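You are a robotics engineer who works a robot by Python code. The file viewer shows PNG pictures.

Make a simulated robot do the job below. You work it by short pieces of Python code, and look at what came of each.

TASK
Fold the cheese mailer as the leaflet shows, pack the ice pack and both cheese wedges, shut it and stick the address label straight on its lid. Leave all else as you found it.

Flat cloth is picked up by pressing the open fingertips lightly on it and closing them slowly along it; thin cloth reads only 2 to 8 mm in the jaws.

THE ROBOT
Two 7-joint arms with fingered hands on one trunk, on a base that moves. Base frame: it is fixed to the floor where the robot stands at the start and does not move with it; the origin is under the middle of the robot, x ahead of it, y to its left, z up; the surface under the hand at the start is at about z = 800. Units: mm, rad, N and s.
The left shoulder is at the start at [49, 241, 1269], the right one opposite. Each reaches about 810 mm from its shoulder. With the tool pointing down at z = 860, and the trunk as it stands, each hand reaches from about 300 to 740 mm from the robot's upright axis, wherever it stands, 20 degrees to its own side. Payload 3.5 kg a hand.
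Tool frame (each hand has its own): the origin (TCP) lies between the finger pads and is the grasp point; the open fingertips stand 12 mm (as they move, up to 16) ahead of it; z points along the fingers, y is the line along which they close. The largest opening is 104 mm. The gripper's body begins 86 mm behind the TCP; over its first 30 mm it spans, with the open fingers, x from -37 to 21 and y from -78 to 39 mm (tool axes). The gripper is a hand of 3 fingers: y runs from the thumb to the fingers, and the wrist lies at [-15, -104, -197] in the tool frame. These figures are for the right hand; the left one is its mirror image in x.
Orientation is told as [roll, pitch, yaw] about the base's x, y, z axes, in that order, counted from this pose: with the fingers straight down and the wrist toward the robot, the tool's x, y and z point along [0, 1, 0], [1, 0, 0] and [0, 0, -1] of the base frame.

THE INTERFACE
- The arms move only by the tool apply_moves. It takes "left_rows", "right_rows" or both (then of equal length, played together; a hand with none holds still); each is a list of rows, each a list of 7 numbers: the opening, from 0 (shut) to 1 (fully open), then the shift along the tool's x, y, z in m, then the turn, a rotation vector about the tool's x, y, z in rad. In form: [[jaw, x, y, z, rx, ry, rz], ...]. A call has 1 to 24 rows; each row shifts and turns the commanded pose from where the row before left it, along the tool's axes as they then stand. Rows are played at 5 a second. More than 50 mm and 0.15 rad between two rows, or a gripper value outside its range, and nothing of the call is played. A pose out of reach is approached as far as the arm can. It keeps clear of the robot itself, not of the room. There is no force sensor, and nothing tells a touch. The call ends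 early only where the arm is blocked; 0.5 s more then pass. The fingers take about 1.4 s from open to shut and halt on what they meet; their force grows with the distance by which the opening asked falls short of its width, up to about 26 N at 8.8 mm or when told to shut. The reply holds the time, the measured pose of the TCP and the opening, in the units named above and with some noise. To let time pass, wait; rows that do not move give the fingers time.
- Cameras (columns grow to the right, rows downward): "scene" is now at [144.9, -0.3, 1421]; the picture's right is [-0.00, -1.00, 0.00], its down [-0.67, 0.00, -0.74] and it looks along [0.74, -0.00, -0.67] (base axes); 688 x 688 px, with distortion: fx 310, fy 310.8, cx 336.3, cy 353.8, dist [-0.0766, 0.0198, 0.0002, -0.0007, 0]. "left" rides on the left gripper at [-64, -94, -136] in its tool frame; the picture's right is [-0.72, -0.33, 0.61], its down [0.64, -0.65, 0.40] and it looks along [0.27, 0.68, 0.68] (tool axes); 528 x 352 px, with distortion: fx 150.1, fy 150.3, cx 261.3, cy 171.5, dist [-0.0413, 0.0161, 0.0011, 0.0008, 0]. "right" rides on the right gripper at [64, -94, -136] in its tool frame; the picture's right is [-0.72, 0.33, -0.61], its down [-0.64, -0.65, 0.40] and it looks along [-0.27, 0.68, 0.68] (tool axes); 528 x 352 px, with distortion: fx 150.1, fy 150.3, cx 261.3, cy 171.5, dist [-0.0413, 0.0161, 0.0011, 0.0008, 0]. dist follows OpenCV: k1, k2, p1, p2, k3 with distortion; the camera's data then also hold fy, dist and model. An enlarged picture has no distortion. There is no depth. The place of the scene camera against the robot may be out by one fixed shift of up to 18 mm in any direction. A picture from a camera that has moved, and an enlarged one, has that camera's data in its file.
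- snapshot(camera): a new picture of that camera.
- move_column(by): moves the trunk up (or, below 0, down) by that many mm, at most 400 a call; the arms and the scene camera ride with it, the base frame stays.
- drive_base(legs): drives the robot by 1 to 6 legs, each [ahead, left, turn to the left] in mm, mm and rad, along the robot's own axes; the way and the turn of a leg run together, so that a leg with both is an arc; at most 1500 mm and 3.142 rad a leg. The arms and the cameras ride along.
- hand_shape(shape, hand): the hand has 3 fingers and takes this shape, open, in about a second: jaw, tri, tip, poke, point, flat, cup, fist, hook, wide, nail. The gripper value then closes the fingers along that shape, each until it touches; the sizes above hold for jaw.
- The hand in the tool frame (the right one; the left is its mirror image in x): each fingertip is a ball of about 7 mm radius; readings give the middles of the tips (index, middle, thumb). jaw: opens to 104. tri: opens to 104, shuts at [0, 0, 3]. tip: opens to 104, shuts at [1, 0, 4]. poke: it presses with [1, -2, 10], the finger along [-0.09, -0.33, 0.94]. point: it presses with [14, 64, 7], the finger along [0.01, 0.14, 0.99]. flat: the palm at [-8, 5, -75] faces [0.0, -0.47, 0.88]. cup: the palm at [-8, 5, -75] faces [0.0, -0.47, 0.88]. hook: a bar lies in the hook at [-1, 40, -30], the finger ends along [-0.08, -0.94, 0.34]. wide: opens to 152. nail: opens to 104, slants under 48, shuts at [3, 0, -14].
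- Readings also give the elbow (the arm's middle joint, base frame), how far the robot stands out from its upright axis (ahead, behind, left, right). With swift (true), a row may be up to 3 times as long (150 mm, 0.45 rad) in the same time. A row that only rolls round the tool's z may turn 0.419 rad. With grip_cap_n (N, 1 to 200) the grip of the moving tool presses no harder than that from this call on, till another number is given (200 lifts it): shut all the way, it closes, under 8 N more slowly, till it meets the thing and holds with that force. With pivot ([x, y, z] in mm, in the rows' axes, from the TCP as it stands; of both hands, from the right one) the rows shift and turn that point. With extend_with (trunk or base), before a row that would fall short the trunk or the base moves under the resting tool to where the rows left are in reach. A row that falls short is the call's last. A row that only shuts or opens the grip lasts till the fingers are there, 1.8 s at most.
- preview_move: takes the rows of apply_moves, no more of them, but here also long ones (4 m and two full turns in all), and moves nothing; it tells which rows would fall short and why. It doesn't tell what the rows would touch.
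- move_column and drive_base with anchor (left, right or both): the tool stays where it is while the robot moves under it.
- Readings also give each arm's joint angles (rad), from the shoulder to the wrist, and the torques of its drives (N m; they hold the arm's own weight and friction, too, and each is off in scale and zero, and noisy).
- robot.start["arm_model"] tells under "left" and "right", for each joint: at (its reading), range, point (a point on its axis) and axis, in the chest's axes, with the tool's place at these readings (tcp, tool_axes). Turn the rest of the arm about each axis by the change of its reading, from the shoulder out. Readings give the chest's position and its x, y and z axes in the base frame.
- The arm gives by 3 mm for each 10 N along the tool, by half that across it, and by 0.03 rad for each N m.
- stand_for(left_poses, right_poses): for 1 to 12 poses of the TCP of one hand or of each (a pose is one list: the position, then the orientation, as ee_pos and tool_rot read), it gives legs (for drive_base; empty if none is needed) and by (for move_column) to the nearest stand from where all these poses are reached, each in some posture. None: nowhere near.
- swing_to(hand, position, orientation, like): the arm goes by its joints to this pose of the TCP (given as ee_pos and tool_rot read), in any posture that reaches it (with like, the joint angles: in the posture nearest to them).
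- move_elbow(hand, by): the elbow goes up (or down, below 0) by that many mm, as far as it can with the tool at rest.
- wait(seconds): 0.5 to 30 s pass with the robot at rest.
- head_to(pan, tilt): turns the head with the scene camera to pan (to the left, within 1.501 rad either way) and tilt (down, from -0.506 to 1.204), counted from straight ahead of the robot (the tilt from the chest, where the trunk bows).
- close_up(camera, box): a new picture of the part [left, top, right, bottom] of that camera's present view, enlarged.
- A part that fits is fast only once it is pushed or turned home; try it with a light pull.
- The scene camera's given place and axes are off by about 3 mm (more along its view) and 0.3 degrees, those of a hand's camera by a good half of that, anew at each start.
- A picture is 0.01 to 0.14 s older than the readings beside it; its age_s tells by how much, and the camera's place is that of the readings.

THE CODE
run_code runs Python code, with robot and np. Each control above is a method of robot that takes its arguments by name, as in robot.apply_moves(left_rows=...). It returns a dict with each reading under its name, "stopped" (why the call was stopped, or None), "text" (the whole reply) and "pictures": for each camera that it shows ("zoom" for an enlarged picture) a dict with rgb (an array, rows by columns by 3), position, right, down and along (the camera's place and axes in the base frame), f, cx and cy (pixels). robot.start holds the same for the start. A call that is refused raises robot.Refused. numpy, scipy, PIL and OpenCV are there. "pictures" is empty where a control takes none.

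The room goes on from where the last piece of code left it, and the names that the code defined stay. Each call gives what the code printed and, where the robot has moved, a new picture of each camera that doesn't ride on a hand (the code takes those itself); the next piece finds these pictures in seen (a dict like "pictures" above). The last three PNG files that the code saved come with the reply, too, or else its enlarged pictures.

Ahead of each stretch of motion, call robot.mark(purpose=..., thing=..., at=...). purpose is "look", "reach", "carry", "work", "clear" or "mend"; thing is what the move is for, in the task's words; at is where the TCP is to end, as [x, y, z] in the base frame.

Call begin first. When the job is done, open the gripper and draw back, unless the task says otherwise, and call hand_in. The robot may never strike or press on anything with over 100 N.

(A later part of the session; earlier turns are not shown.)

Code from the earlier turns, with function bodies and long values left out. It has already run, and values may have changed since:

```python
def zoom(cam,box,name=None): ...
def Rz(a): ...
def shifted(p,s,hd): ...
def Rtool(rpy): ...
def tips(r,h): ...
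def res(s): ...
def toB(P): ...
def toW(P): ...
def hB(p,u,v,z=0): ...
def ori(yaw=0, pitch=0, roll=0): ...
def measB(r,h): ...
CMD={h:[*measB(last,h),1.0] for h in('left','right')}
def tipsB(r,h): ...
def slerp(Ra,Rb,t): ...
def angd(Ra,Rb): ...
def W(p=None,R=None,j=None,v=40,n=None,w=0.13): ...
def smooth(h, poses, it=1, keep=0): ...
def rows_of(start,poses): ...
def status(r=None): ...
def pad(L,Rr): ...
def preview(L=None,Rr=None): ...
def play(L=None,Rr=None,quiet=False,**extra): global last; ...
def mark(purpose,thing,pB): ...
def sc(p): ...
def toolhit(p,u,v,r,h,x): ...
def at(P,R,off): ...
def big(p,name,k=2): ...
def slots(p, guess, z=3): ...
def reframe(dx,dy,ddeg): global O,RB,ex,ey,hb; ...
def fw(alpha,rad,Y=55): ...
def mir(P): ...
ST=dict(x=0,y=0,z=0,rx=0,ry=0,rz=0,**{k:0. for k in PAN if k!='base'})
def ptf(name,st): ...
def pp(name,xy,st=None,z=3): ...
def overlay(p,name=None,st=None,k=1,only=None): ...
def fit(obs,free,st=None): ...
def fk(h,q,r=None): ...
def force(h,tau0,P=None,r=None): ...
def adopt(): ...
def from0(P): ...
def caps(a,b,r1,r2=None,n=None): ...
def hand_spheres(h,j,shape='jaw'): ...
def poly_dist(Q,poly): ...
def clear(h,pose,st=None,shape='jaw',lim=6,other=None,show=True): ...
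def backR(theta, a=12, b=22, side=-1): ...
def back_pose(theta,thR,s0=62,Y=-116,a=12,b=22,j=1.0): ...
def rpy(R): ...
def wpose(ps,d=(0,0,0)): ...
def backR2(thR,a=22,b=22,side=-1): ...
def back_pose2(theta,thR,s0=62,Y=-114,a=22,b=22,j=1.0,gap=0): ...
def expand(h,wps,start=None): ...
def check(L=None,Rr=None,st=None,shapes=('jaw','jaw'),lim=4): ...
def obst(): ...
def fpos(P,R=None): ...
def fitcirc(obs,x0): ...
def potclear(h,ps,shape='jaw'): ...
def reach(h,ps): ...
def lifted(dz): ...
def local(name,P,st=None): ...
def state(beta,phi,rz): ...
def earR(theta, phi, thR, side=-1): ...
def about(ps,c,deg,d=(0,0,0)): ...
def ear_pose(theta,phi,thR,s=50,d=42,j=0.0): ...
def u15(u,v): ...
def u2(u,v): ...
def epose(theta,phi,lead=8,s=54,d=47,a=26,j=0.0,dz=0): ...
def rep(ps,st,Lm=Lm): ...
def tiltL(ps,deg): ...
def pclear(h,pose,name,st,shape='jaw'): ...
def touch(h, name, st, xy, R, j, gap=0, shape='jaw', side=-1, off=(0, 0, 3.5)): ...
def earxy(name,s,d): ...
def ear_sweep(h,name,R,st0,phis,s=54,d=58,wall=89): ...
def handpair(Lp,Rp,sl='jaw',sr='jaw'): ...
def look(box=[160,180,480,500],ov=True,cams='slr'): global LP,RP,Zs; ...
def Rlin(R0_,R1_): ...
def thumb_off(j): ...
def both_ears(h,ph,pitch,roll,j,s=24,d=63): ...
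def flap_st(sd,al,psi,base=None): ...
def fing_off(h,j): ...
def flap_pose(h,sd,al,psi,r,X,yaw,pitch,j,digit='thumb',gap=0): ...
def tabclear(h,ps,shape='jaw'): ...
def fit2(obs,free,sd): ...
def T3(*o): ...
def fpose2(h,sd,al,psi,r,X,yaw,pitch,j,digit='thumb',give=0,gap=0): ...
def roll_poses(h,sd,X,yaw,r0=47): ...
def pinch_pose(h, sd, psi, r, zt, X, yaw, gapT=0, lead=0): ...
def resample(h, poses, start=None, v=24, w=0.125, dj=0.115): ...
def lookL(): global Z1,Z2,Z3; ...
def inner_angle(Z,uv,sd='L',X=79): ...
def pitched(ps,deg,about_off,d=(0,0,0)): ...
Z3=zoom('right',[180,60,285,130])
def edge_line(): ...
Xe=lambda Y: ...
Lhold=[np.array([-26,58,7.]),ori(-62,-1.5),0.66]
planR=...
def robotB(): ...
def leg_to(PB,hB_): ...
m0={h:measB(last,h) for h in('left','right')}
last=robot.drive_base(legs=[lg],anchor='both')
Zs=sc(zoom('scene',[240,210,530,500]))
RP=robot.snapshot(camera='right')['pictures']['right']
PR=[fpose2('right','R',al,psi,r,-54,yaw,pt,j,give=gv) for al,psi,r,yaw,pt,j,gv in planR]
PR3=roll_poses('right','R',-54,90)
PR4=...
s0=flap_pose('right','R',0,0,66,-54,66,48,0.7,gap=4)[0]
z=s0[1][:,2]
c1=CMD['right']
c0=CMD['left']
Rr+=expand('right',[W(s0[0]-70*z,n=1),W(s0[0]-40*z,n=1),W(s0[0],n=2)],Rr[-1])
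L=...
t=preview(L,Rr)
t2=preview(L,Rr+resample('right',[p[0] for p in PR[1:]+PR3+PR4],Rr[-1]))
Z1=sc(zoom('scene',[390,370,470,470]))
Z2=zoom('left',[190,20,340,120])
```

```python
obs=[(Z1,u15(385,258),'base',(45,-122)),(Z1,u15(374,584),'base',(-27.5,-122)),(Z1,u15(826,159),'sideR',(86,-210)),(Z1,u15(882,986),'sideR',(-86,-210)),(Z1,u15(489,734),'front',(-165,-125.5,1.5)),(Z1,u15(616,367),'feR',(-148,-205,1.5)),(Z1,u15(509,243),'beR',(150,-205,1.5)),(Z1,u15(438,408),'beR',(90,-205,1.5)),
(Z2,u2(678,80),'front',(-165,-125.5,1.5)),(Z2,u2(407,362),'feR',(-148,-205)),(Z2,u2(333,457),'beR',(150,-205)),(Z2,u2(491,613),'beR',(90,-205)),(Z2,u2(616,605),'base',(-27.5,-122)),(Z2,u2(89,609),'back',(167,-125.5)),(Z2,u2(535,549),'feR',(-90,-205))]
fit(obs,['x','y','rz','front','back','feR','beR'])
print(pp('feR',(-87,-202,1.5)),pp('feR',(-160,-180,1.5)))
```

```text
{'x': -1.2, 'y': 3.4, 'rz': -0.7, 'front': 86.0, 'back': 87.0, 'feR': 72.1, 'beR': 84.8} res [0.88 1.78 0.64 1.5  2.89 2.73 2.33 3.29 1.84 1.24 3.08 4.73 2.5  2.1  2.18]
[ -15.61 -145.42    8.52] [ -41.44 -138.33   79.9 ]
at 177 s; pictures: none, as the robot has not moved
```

```python
adopt()
PR=[fpose2('right','R',al,psi,r,-54,yaw,pt,j,give=gv) for al,psi,r,yaw,pt,j,gv in planR]
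s0=flap_pose('right','R',0,0,66,-54,66,48,0.7,gap=4)[0]; z=s0[1][:,2]
Lm=[*measB(last,'left'),0.66]; Re_=ori(78,42); E=[]
for ph in (72,92,110,124,136):
    st=dict(ST,feR=ph); ps=touch('right','feR',st,earxy('feR',44,62),Re_,0.2,off=fing_off('right',0.2)); E.append(ps)
    print(ph,ps[0].round(),clear('right',ps,st,'jaw',8,Lm,False))
c1=CMD['right']
A0=expand('right',[W(c1[0]-30*z,n=1),W(c1[0]-60*z+[0,0,8],j=0.6,n=1),W([-52,-280,66],slerp(c1[1],Re_,0.4),0.48,n=1),W([-42,-240,62],slerp(c1[1],Re_,0.8),0.36,n=1),W([-32,-200,48],Re_,0.24,n=1),W(E[0][0]+[0,-6,0],None,0.2,n=1)])
A1=expand('right',[W(*p,n=1) for p in E[1:]]+[W(n=1)],A0[-1])
A2=expand('right',[W(E[2][0]+[3,-3,0],n=1),W(E[0][0]+[0,-4,4],j=0.2,n=1),W([-34,-205,56],slerp(Re_,s0[1],0.3),0.31,n=1),W([-44,-248,66],slerp(Re_,s0[1],0.6),0.42,n=1),W([-56,-290,70],s0[1],0.53,n=1),W(s0[0]-85*z,None,0.64,n=1),W(s0[0]-65*z,None,0.7,n=1)],A1[-1])
check(None,A0,ST,lim=4); check(None,A2[1:],dict(ST,feR=84),lim=4)
t=preview(None,A0+A1+A2)
if 'every row is in reach' in t:
    mark('mend','front-right ear of the mailer',E[-1][0]); play(None,A0+A1+A2)
    ST.update(feR=84); Z1=sc(zoom('scene',[390,370,470,470])); overlay(Z1,'s.png',k=1.5); Z2=zoom('left',[190,20,340,120]); overlay(Z2,'l.png',k=2)
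```

```text
72 [ -38. -169.   40.] {'index-feR': 4.3, 'middle-feR': 2.1, 'mtip-feR': 0.0, 'itip-feR': 2.1, 'hands': 152.6}
92 [ -32. -149.   41.] {'index-feR': 2.2, 'middle-feR': 6.0, 'mtip-feR': 3.8, 'itip-feR': 0.0, 'hands': 131.8}
110 [ -31. -131.   41.] {'index-feR': 2.1, 'itip-feR': 0.0, 'hands': 114.6}
124 [ -34. -118.   40.] {'index-feR': 1.8, 'itip-feR': 0.0, 'hands': 102.1}
136 [ -40. -107.   40.] {'index-feR': 1.5, 'itip-feR': 0.0, 'hands': 92.0}
6 rows {'r:ttip-table': (-28.9, 0), 'r:thumb-table': (-25.2, 0), 'l:mtip-base': (-7.0, 0), 'l:itip-base': (-7.0, 0), 'l:mtip-table': (-5.1, 0), 'l:ttip-base': (-4.7, 0), 'l:itip-table': (-4.6, 0), 'l:index-base': (-2.1, 0), 'l:middle-base': (-2.1, 0), 'l:ttip-table': (-1.7, 0), 'l:thumb-base': (0.8, 0), 'l:index-table': (0.9, 0), 'l:middle-table': (0.9, 0), 'l:thumb-table': (3.8, 0), 'l:hands': (159.9, 5)}
6 rows {'l:mtip-base': (-7.0, 0), 'l:itip-base': (-7.0, 0), 'r:ttip-table': (-5.4, 5), 'l:mtip-table': (-5.1, 0), 'l:ttip-base': (-4.7, 0), 'l:itip-table': (-4.6, 0), 'l:index-base': (-2.1, 0), 'l:middle-base': (-2.1, 0), 'r:thumb-table': (-1.8, 5), 'l:ttip-table': (-1.7, 0), 'l:thumb-base': (0.8, 0), 'l:index-table': (0.9, 0), 'l:middle-table': (0.9, 0), 'l:thumb-table': (3.8, 0), 'l:hands': (158.1, 0)}
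18 rows: every row is in reach
right fingertips at the last pose, as now bent (base frame): [[712.0, -1113.0, 864.0], [729.0, -1117.0, 864.0], [704.0, -1172.0, 800.0]]
left tcp [-20.42  52.45  15.2 ] err [ 5.06 -1.82  8.2 ] rot err deg [-1.15 -0.89  0.01] gap 71.3 q [ 1.01  0.51 -1.31  1.66 -2.03  0.89  2.92]
right tcp [ -61.38 -306.09   35.7 ] err [ 1.17 -3.89 -0.2 ] rot err deg [ 0.03 -0.1   0.08] gap 70.9 q [-0.31  1.19 -0.35  1.59  0.05  0.95  0.69]
at 181 s; pictures: scene, s.png, l.png
```

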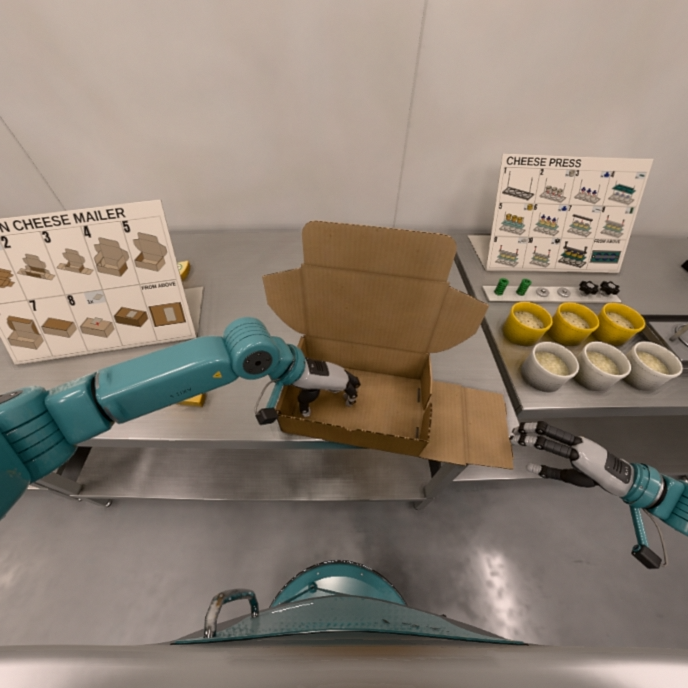

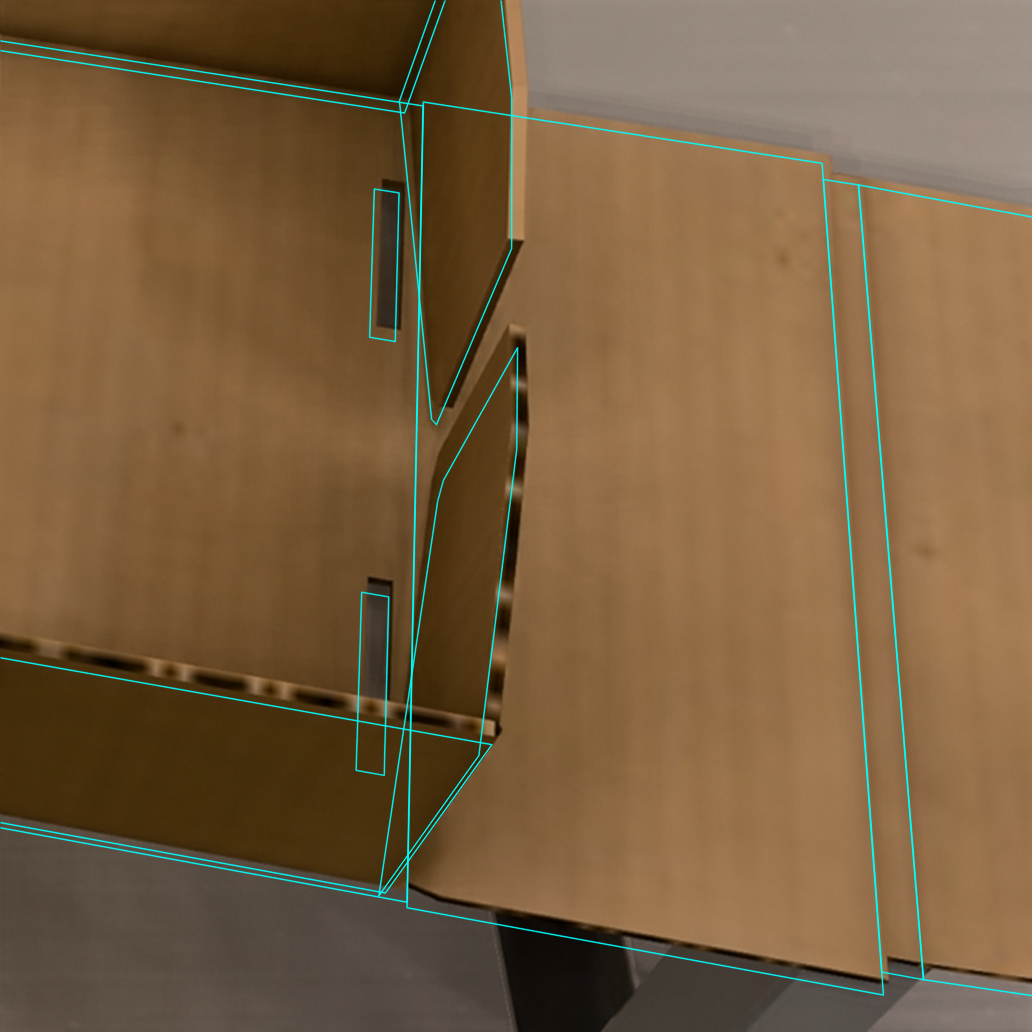

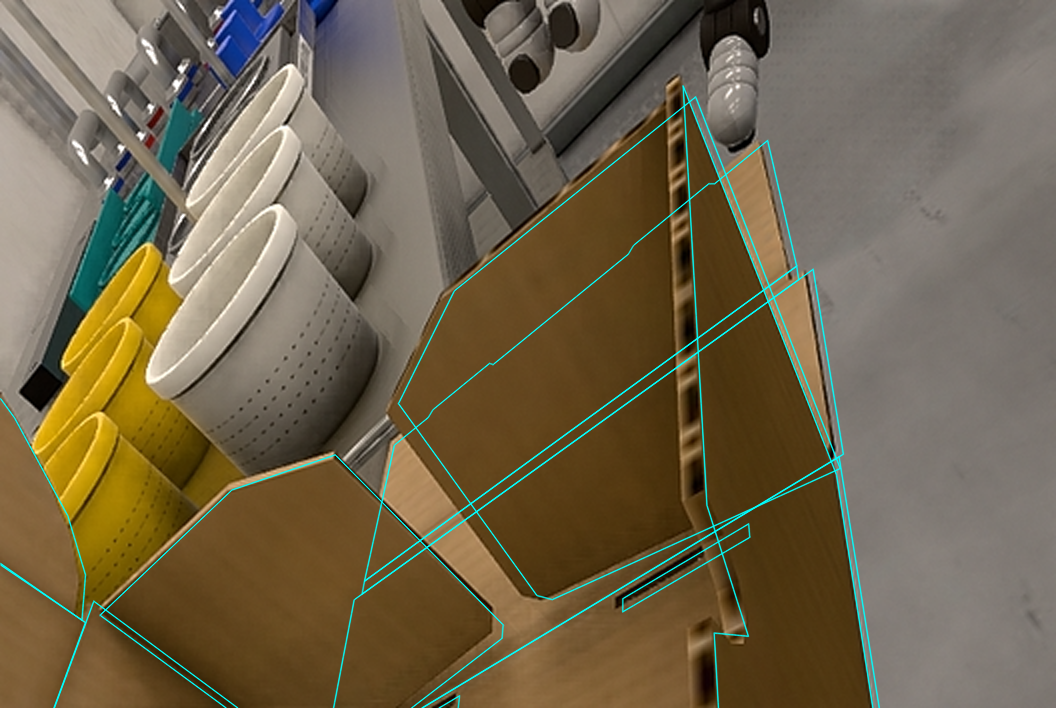

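```python
ST.update(x=2,y=-1,front=87)
PR=[fpose2('right','R',al,psi,r,-54,yaw,pt,j,give=gv) for al,psi,r,yaw,pt,j,gv in planR]
s0=flap_pose('right','R',0,0,66,-54,66,48,0.7,gap=4)[0]; z=s0[1][:,2]
A0=expand('right',[W(s0[0]-35*z,n=1),W(s0[0]-10*z,n=1),W(s0[0],n=1)])
A1=resample('right',[p[0] for p in PR[1:11]],A0[-1],v=27)
t=preview(None,A0+A1)
if 'every row is in reach' in t:
    mark('reach','right side wall of the mailer',A0[-1][0]); play(None,A0,quiet=True,grip_cap_n=22)
    mark('work','right side wall of the mailer',A1[-1][0]); play(None,A1)
    ST.update(PR[10][1])
    def lookR():
        global Z1,Z2,Z3
        Z1=sc(zoom('scene',[345,335,475,465])); overlay(Z1,'s.png',k=1.5)
        Z2=zoom('right',[113,130,353,290]); overlay(Z2,'r.png',k=2)
        Z3=zoom('left',[150,0,390,160]); overlay(Z3,'l.png',k=2); print(last['right_fingertips'])
    lookR()
```

```text
16 rows: every row is in reach
right fingertips at the last pose, as now bent (base frame): [[665.0, -870.0, 965.0], [682.0, -867.0, 965.0], [684.0, -936.0, 913.0]]
left tcp [-20.75  49.46  14.7 ] err [ 4.72 -4.8   7.7 ] rot err deg [-1.11 -0.86 -0.22] gap 70.4 q [ 1.01  0.5  -1.31  1.65 -2.03  0.89  2.92]
right tcp [-48.23 -62.94 142.9 ] err [ 3.77 -3.84  0.56] rot err deg [-0.07  0.23  0.18] gap 52.3 q [ 0.82  1.02 -1.11  1.98 -0.86  0.51  1.82]
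[[6.6, 31.2, 3.5], [-11.2, 31.8, 3.5], [-0.3, -35.1, 2.8]]
at 185 s; pictures: scene, s.png, r.png, l.png
```

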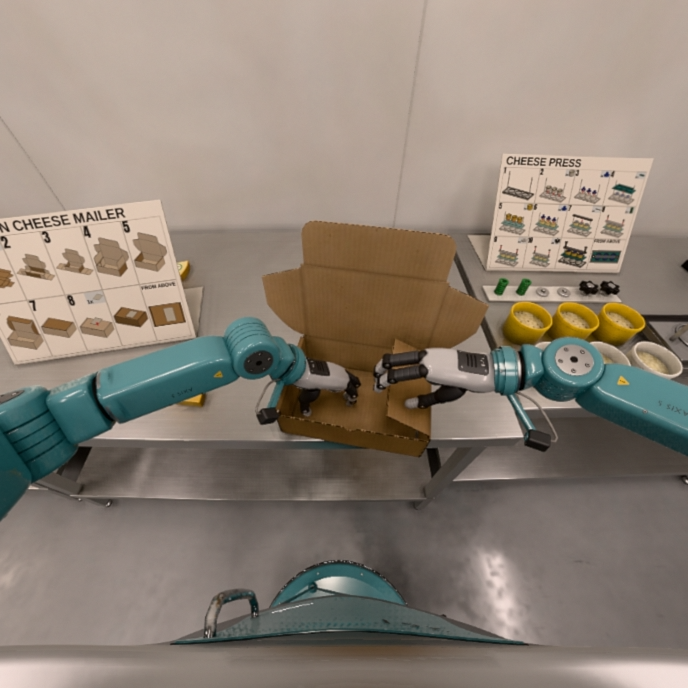

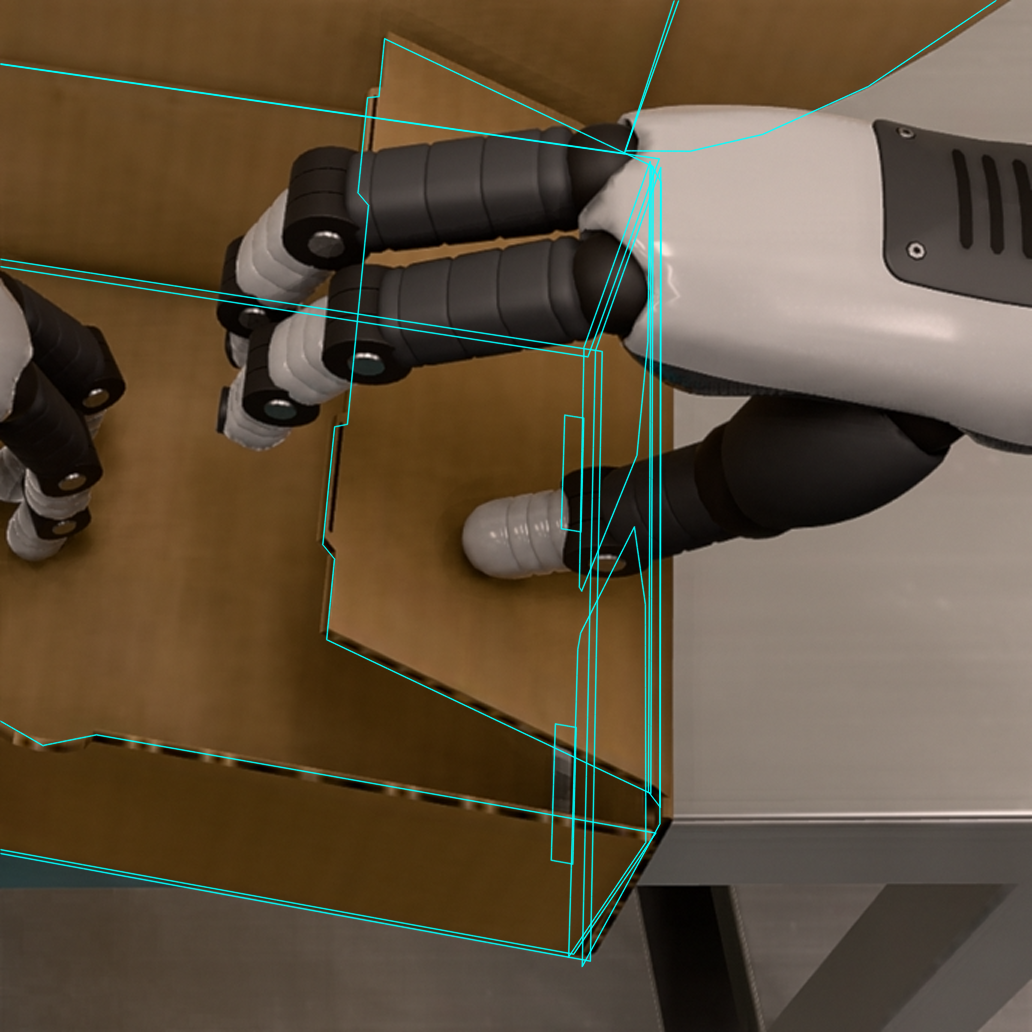

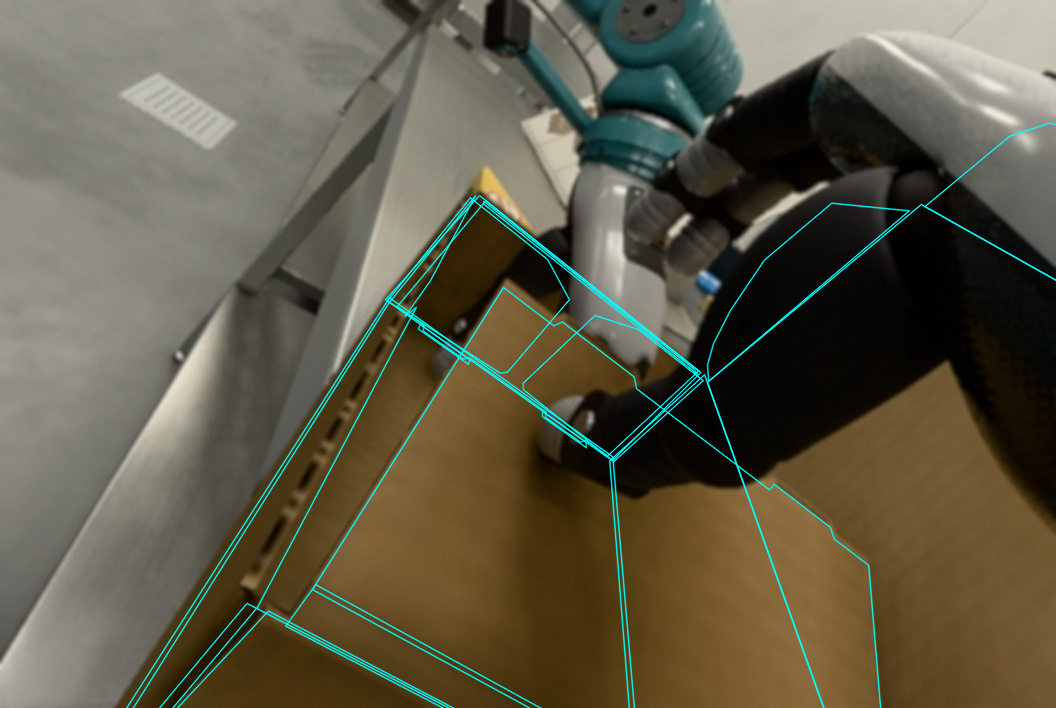

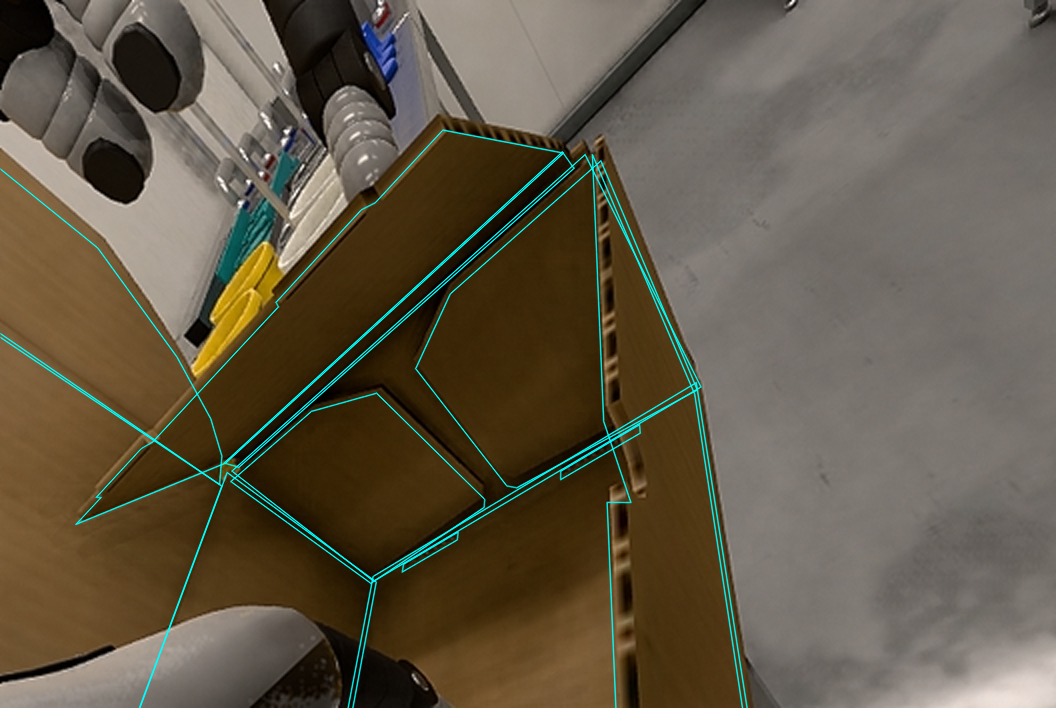

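```python
PR3=roll_poses('right','R',-53,90)
PR4=[pinch_pose('right','R',*a,-52,90,g,ld) for a,g,ld in [((100,60,66),5,0),((112,59,48),1,0),((124,58,40),0,3),((136,57,35),0,6),((148,56,32),0,10),((158,55,30),0,16)]]
A3=resample('right',[p[0] for p in PR[11:]+PR3])
A4=resample('right',[p[0] for p in PR4],A3[-1],v=13,dj=0.09)
X0=-52+ST['x']; y0=ST['y']
A5=expand('right',[W([X0,y0-118.5,34],ori(90,4.5),0.0,n=2),W([X0,y0-120.5,34.5],ori(90,6),n=2),W([X0,y0-123,35.5],ori(90,9.5),n=2),W([X0,y0-126,36.5],ori(90,13),n=2),W(n=3)],A4[-1])
t=preview(None,A3+A4+A5)
if 'every row is in reach' in t:
    mark('work','right inner wall of the mailer',A3[-1][0]); play(None,A3)
    T=tipsB(last,'right'); print(T.round(1))
    Z3=zoom('left',[150,0,390,160]); big(Z3,'l0.png',2)
    if abs(T[0,1]+58)<9:
        mark('work','right inner wall of the mailer',A5[-1][0]); play(None,A4+A5,grip_cap_n=200)
        ST.update(sideR=90,topR=75,inR=105)
        Z1=sc(zoom('scene',[385,355,455,425])); big(Z1,'s.png',1.5); Z3=zoom('left',[210,80,315,150]); big(Z3,'l.png',2); print(tipsB(last,'right').round(1))
```

```text
35 rows: every row is in reach
right fingertips at the last pose, as now bent (base frame): [[680.0, -941.0, 839.0], [697.0, -938.0, 839.0], [698.0, -1004.0, 825.0]]
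left tcp [-20.44  49.5   14.9 ] err [ 5.03 -4.76  7.9 ] rot err deg [-1.23 -0.87 -0.04] gap 70.3 q [ 1.01  0.5  -1.31  1.65 -2.03  0.89  2.92]
right tcp [ -48.85 -108.46   98.  ] err [ 2.15 -3.11  1.03] rot err deg [-0.01 -0.17 -0.05] gap 67.5 q [ 1.37  0.93 -1.57  2.07 -1.7   0.84  2.84]
[[ -54.9  -56.8   93.9]
 [ -37.4  -68.5   92.9]
 [ -48.4 -151.2   96. ]]
left tcp [-20.38  49.29  14.9 ] err [ 5.09 -4.97  7.9 ] rot err deg [-1.34 -0.8  -0.21] gap 70.5 q [ 1.01  0.5  -1.31  1.65 -2.03  0.89  2.92]
right tcp [ -48.61 -128.43   36.1 ] err [ 1.39 -1.43 -0.4 ] rot err deg [ 0.01 -0.17  0.13] gap 25.3 q [ 1.07  1.05 -1.51  1.92 -1.33  0.52  2.2 ]
[[ -54.2 -105.5   37.8]
 [ -38.4 -105.5   38.9]
 [ -50.  -138.4   32.7]]
at 193 s; pictures: scene, l0.png, s.png, l.png
```

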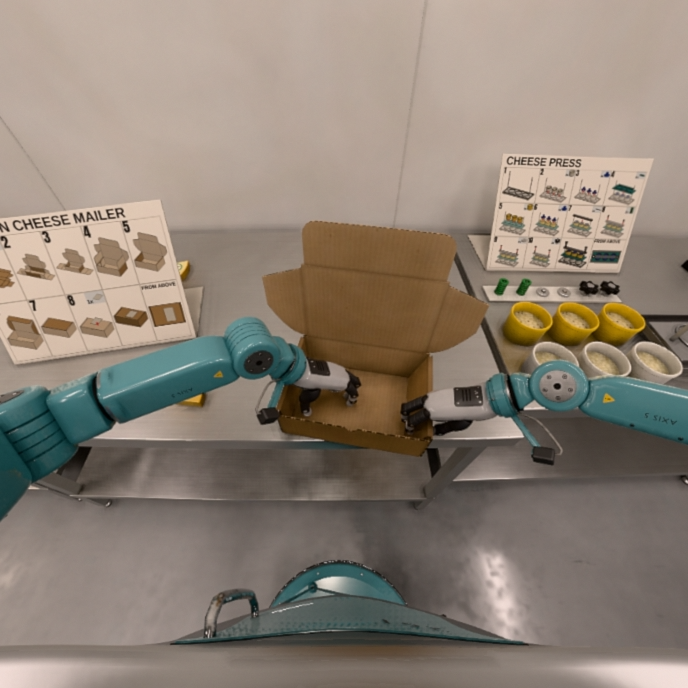

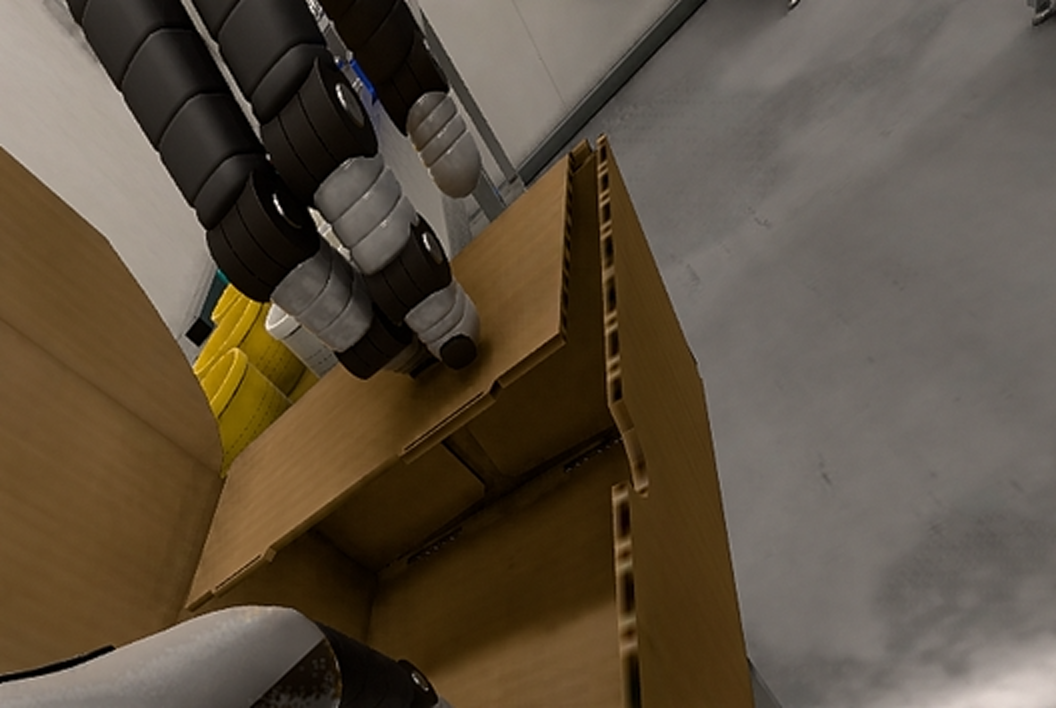

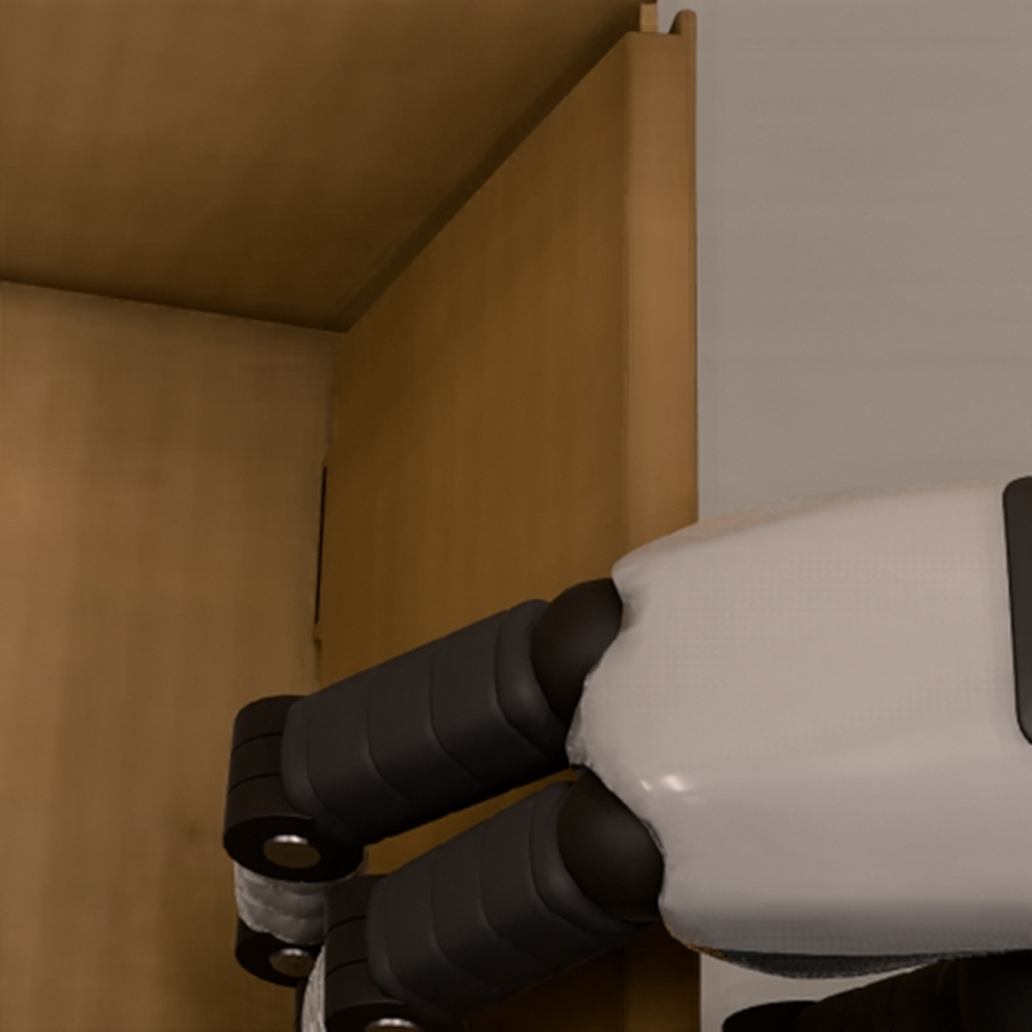

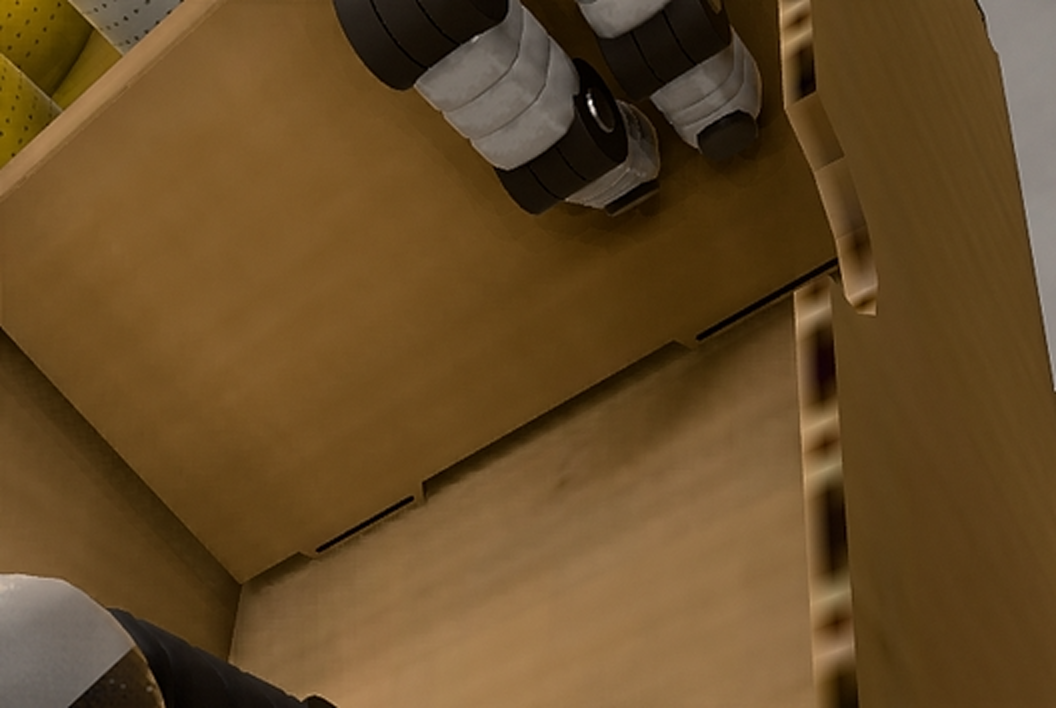

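```python
c=CMD['right']
q1=pitched(c,4,(0,-12,3),(0,0.5,0)); q2=pitched(c,8,(0,-12,3),(0,0.5,0.5)); print(q2[0])
A5=expand('right',[W(*q1,n=2),W(*q2,n=2),W(n=2)])
mark('work','right inner wall of the mailer',A5[-1][0]); play(None,A5)
Z1=sc(zoom('scene',[385,355,455,425])); big(Z1,'s.png',1.5); Z3=zoom('left',[210,80,315,150]); big(Z3,'l.png',2); print(tipsB(last,'right').round(1))
```

```text
[ -50.   -127.39   38.48]
left tcp [-19.15  50.49  14.3 ] err [ 6.33 -3.77  7.3 ] rot err deg [-1.29 -0.77 -0.21] gap 70.3 q [ 1.01  0.5  -1.31  1.65 -2.03  0.89  2.92]
right tcp [ -48.93 -130.2    35.1 ] err [ 1.07 -2.81 -3.38] rot err deg [-0.6   0.11 -0.25] gap 21.8 q [ 0.91  1.07 -1.38  1.87 -1.04  0.51  1.86]
[[ -55.4 -111.    37.4]
 [ -38.2 -111.3   38.8]
 [ -48.9 -137.6   32.3]]
at 195 s; pictures: scene, s.png, l.png
```

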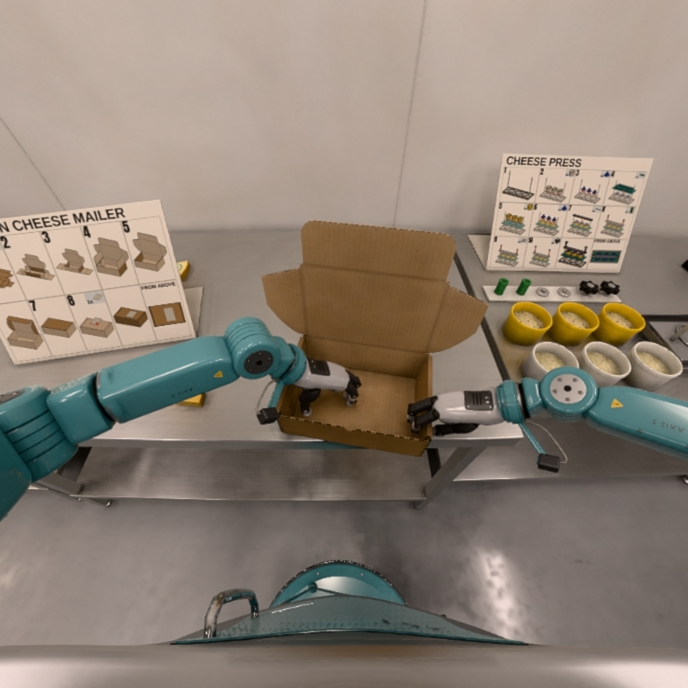

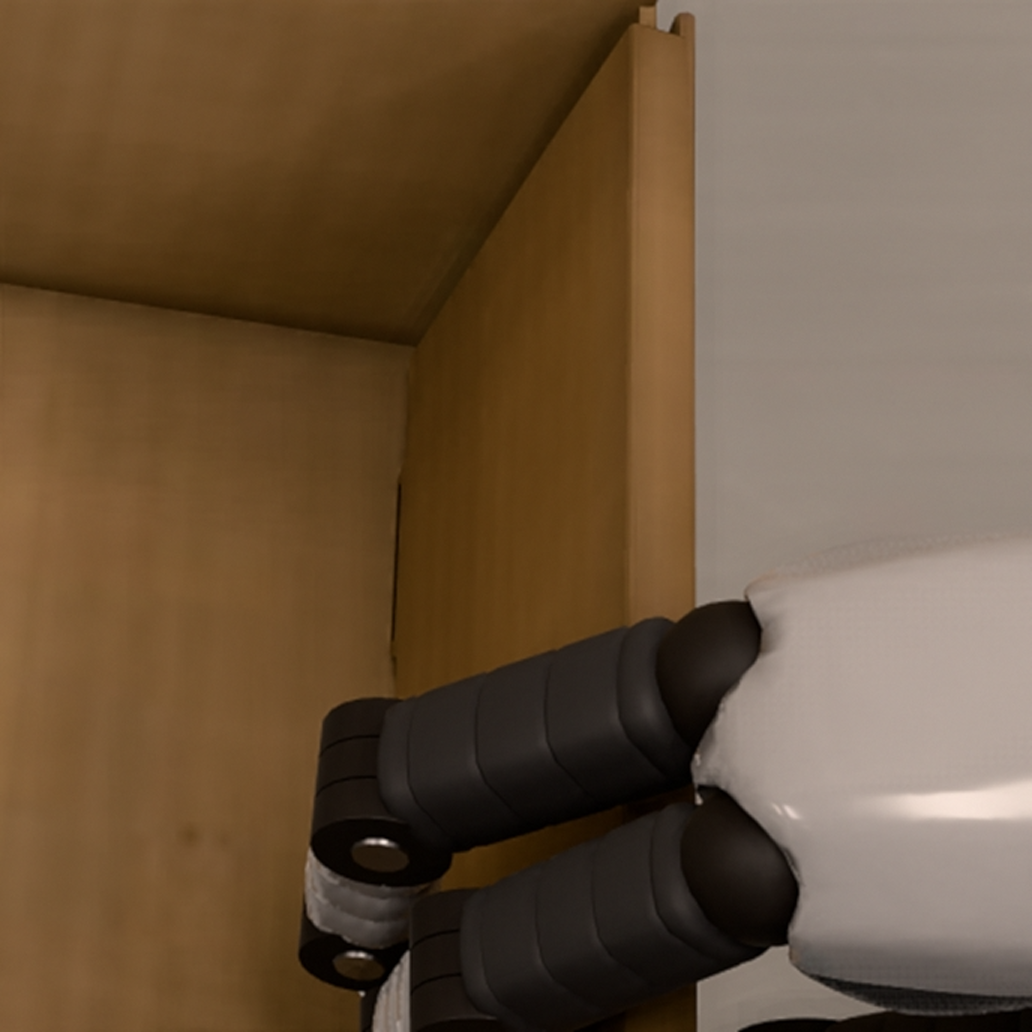

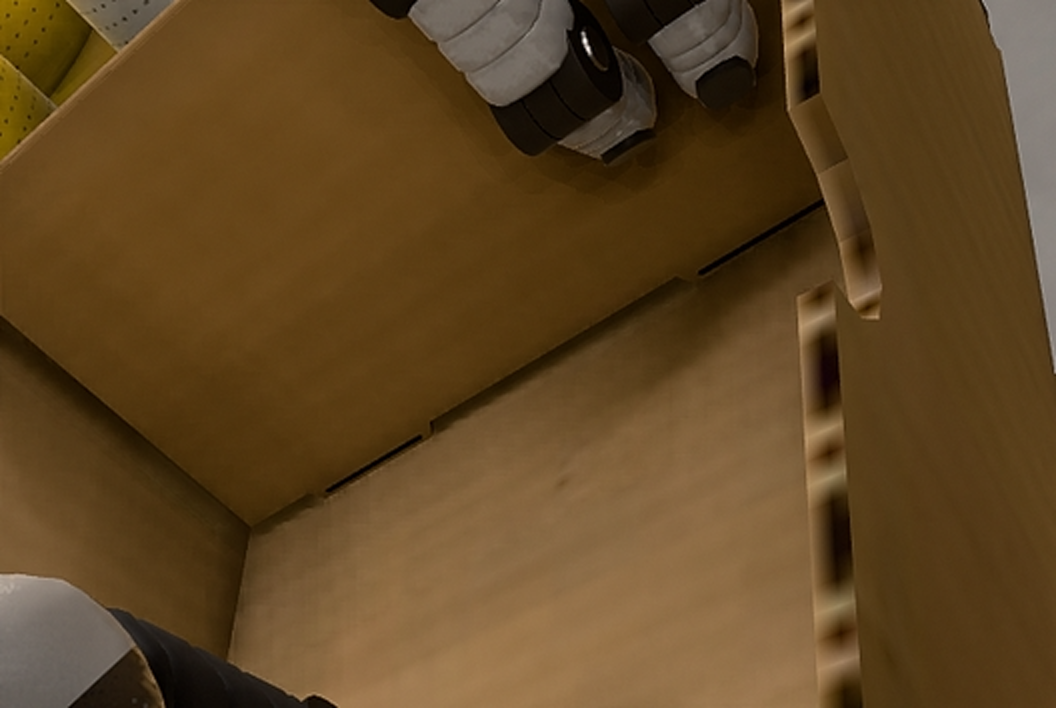

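```python
c=CMD['right']
A5=expand('right',[W(c[0]+[0,-3,-1],n=2),W(c[0]+[0,-6,-1.5],n=2),W(n=2)])
mark('work','right inner wall of the mailer',A5[-1][0]); play(None,A5)
Z1=sc(zoom('scene',[385,355,455,425])); big(Z1,'s.png',1.5); Z3=zoom('left',[210,80,315,150]); big(Z3,'l.png',2); print(tipsB(last,'right').round(1),last['right_fingertips'])
```

```text
left tcp [-19.31  50.72  14.4 ] err [ 6.17 -3.54  7.4 ] rot err deg [-1.12 -0.48 -0.1 ] gap 65.0 q [ 1.02  0.5  -1.31  1.65 -2.02  0.9   2.92]
right tcp [ -47.6 -134.1   35. ] err [ 2.4  -0.71 -1.98] rot err deg [-0.43 -0.21 -0.37] gap 16.4 q [ 0.9   1.08 -1.36  1.87 -1.02  0.52  1.83]
[[ -52.2 -118.6   37.3]
 [ -37.9 -117.7   38. ]
 [ -47.2 -139.4   32.8]] [[4.7, 15.3, 3.3], [-9.6, 16.5, 3.0], [-0.4, -5.7, 0.2]]
at 197 s; pictures: scene, s.png, l.png
```

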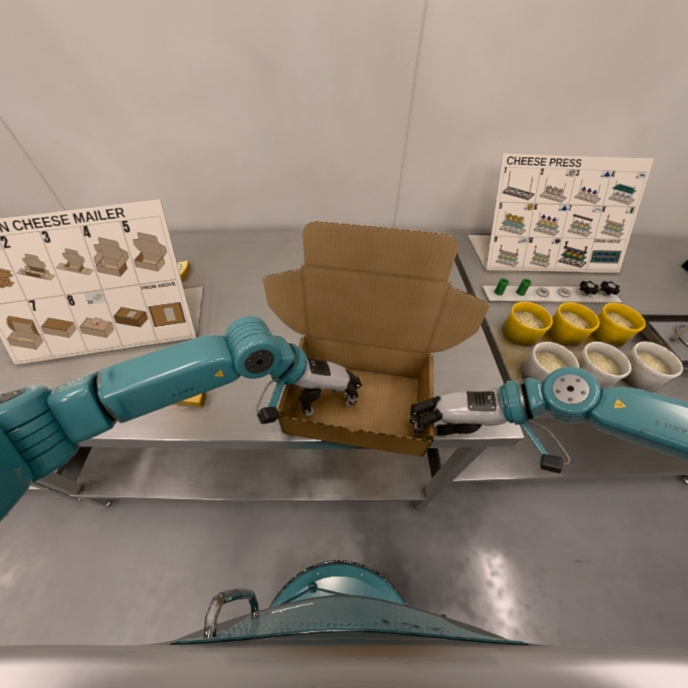

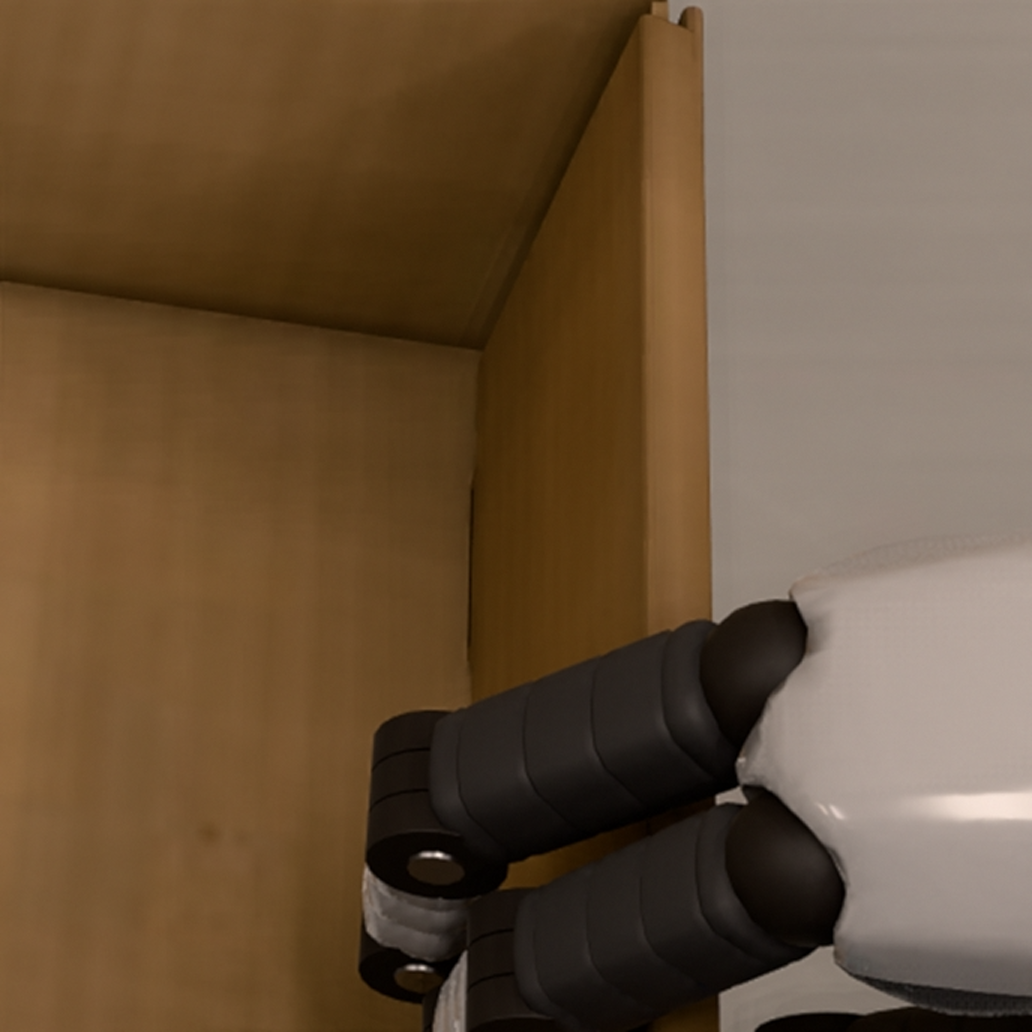

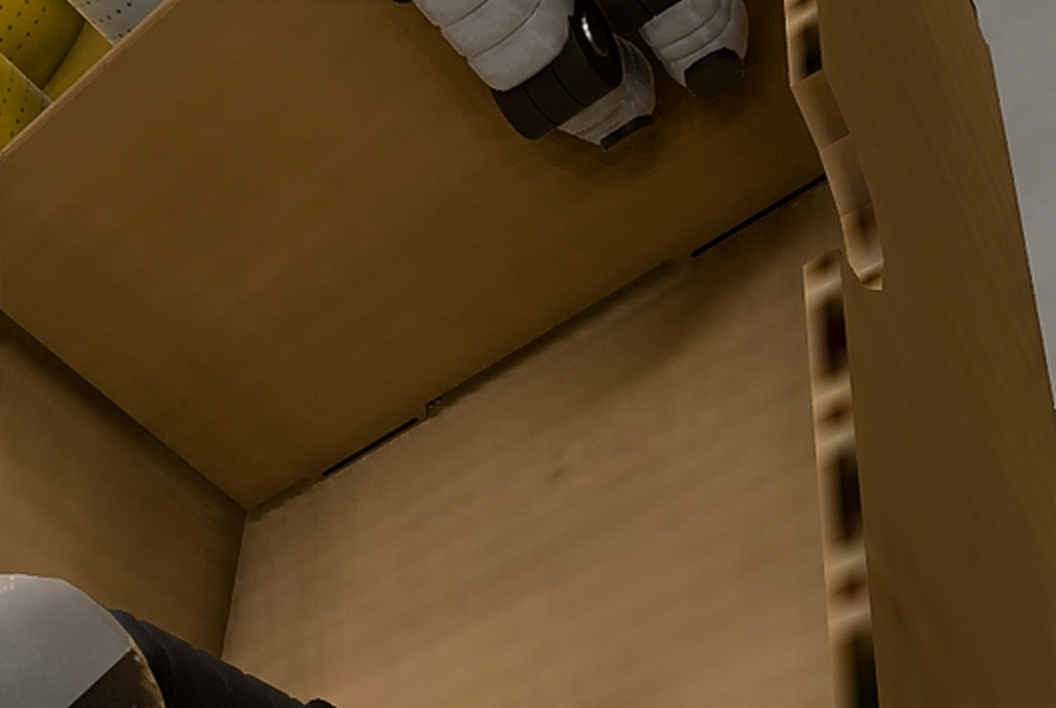

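```python
ST.update(y=-3,x=3,topR=68,inR=109)
Rm=[*measB(last,'right'),0.14]; print(clear('right',Rm,ST,'jaw',8,None,False))
for yaw,pt in ((-62,22),(-70,25),(-55,25)):
    Rl=ori(yaw,pt); st=dict(ST)
    ps=touch('left','inR',st,(25,-(217+66)),Rl,0.0,off=(0,7.5,3.7))
    print(yaw,pt,ps[0].round(),reach('left',ps),clear('left',ps,st,'jaw',8,Rm,False))
    L=resample('left',[[CMD['left'][0]+[0,0,16],CMD['left'][1],0.6],[ps[0]+[0,40,4],Rl,0.0],ps],v=30); preview(L,None)
```

```text
{'index-feR': -0.9, 'middle-feR': 1.0, 'mtip-feR': 0.7, 'itip-feR': 0.8, 'mtip-sideR': 4.5, 'itip-sideR': 4.4, 'ttip-sideR': 6.2, 'index-sideR': 1.5, 'middle-sideR': 4.8, 'index-topR': -4.2, 'middle-topR': -0.0, 'index-inR': -5.2, 'middle-inR': -3.9, 'mtip-inR': -4.5, 'itip-inR': -4.6}
-62 22 [  24. -100.   21.] 487 {'ttip-base': 5.2, 'index-beR': 4.0, 'index-sideR': 7.9, 'index-topR': 5.6, 'index-inR': 0.0, 'itip-inR': 3.1, 'hands': 31.3}
8 rows: every row is in reach
left fingertips at the last pose, as now bent (base frame): [[780.0, -963.0, 830.0], [795.0, -954.0, 831.0], [740.0, -903.0, 803.0]]
-70 25 [  25. -103.   20.] 506 {'ttip-base': 4.3, 'cam-front': 6.0, 'index-beR': 4.0, 'itip-beR': 7.2, 'index-sideR': 7.9, 'index-topR': 7.2, 'index-inR': 0.0, 'middle-inR': 7.0, 'mtip-inR': 6.8, 'itip-inR': 1.2, 'ttip-table': 7.3, 'hands': 33.1}
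8 rows: every row is in reach
left fingertips at the last pose, as now bent (base frame): [[777.0, -966.0, 832.0], [793.0, -960.0, 833.0], [746.0, -903.0, 800.0]]
-55 25 [  23. -102.   20.] 474 {'ttip-base': 4.4, 'index-beR': 4.0, 'itip-beR': 7.5, 'index-sideR': 7.9, 'index-topR': 6.1, 'index-inR': 0.0, 'itip-inR': 1.5, 'ttip-table': 7.4, 'hands': 29.9}
8 rows: every row is in reach
left fingertips at the last pose, as now bent (base frame): [[783.0, -961.0, 832.0], [797.0, -951.0, 833.0], [737.0, -908.0, 800.0]]
at 197 s; pictures: scene
```

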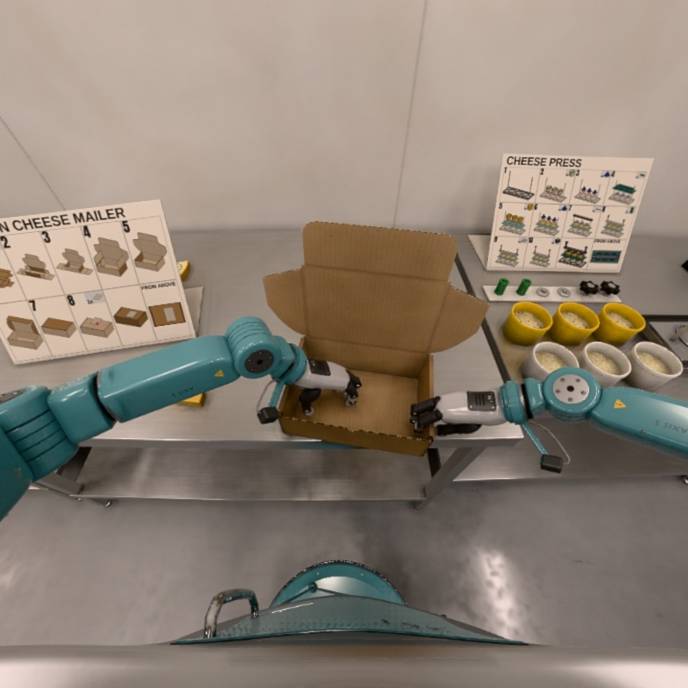

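```python
c=CMD['right']
A5=expand('right',[W([-49.5,-131.5,38.5],ori(90,17),n=1),W([-49.5,-130.5,39],ori(90,13),n=1),W(n=4)])
mark('work','right inner wall of the mailer',A5[-1][0]); play(None,A5)
Z1=sc(zoom('scene',[385,355,455,425])); big(Z1,'s.png',1.5); Z3=zoom('left',[210,80,315,150]); big(Z3,'l.png',2); print(tipsB(last,'right').round(1),last['right_fingertips'])
```

```text
left tcp [-19.83  49.5   15.5 ] err [ 5.64 -4.77  8.5 ] rot err deg [-1.26 -0.82 -0.16] gap 68.2 q [ 1.02  0.51 -1.31  1.66 -2.03  0.9   2.92]
right tcp [ -49.63 -132.92   38.6 ] err [-0.13 -2.42 -0.4 ] rot err deg [ 0.01 -0.   -0.11] gap 11.5 q [ 1.12  1.07 -1.56  1.94 -1.3   0.51  2.2 ]
[[ -55.1 -120.1   39.3]
 [ -39.  -118.7   39. ]
 [ -51.7 -137.1   36.4]] [[5.5, 12.6, 2.2], [-10.6, 14.0, 2.8], [2.1, -4.6, 1.2]]
at 199 s; pictures: scene, s.png, l.png
```

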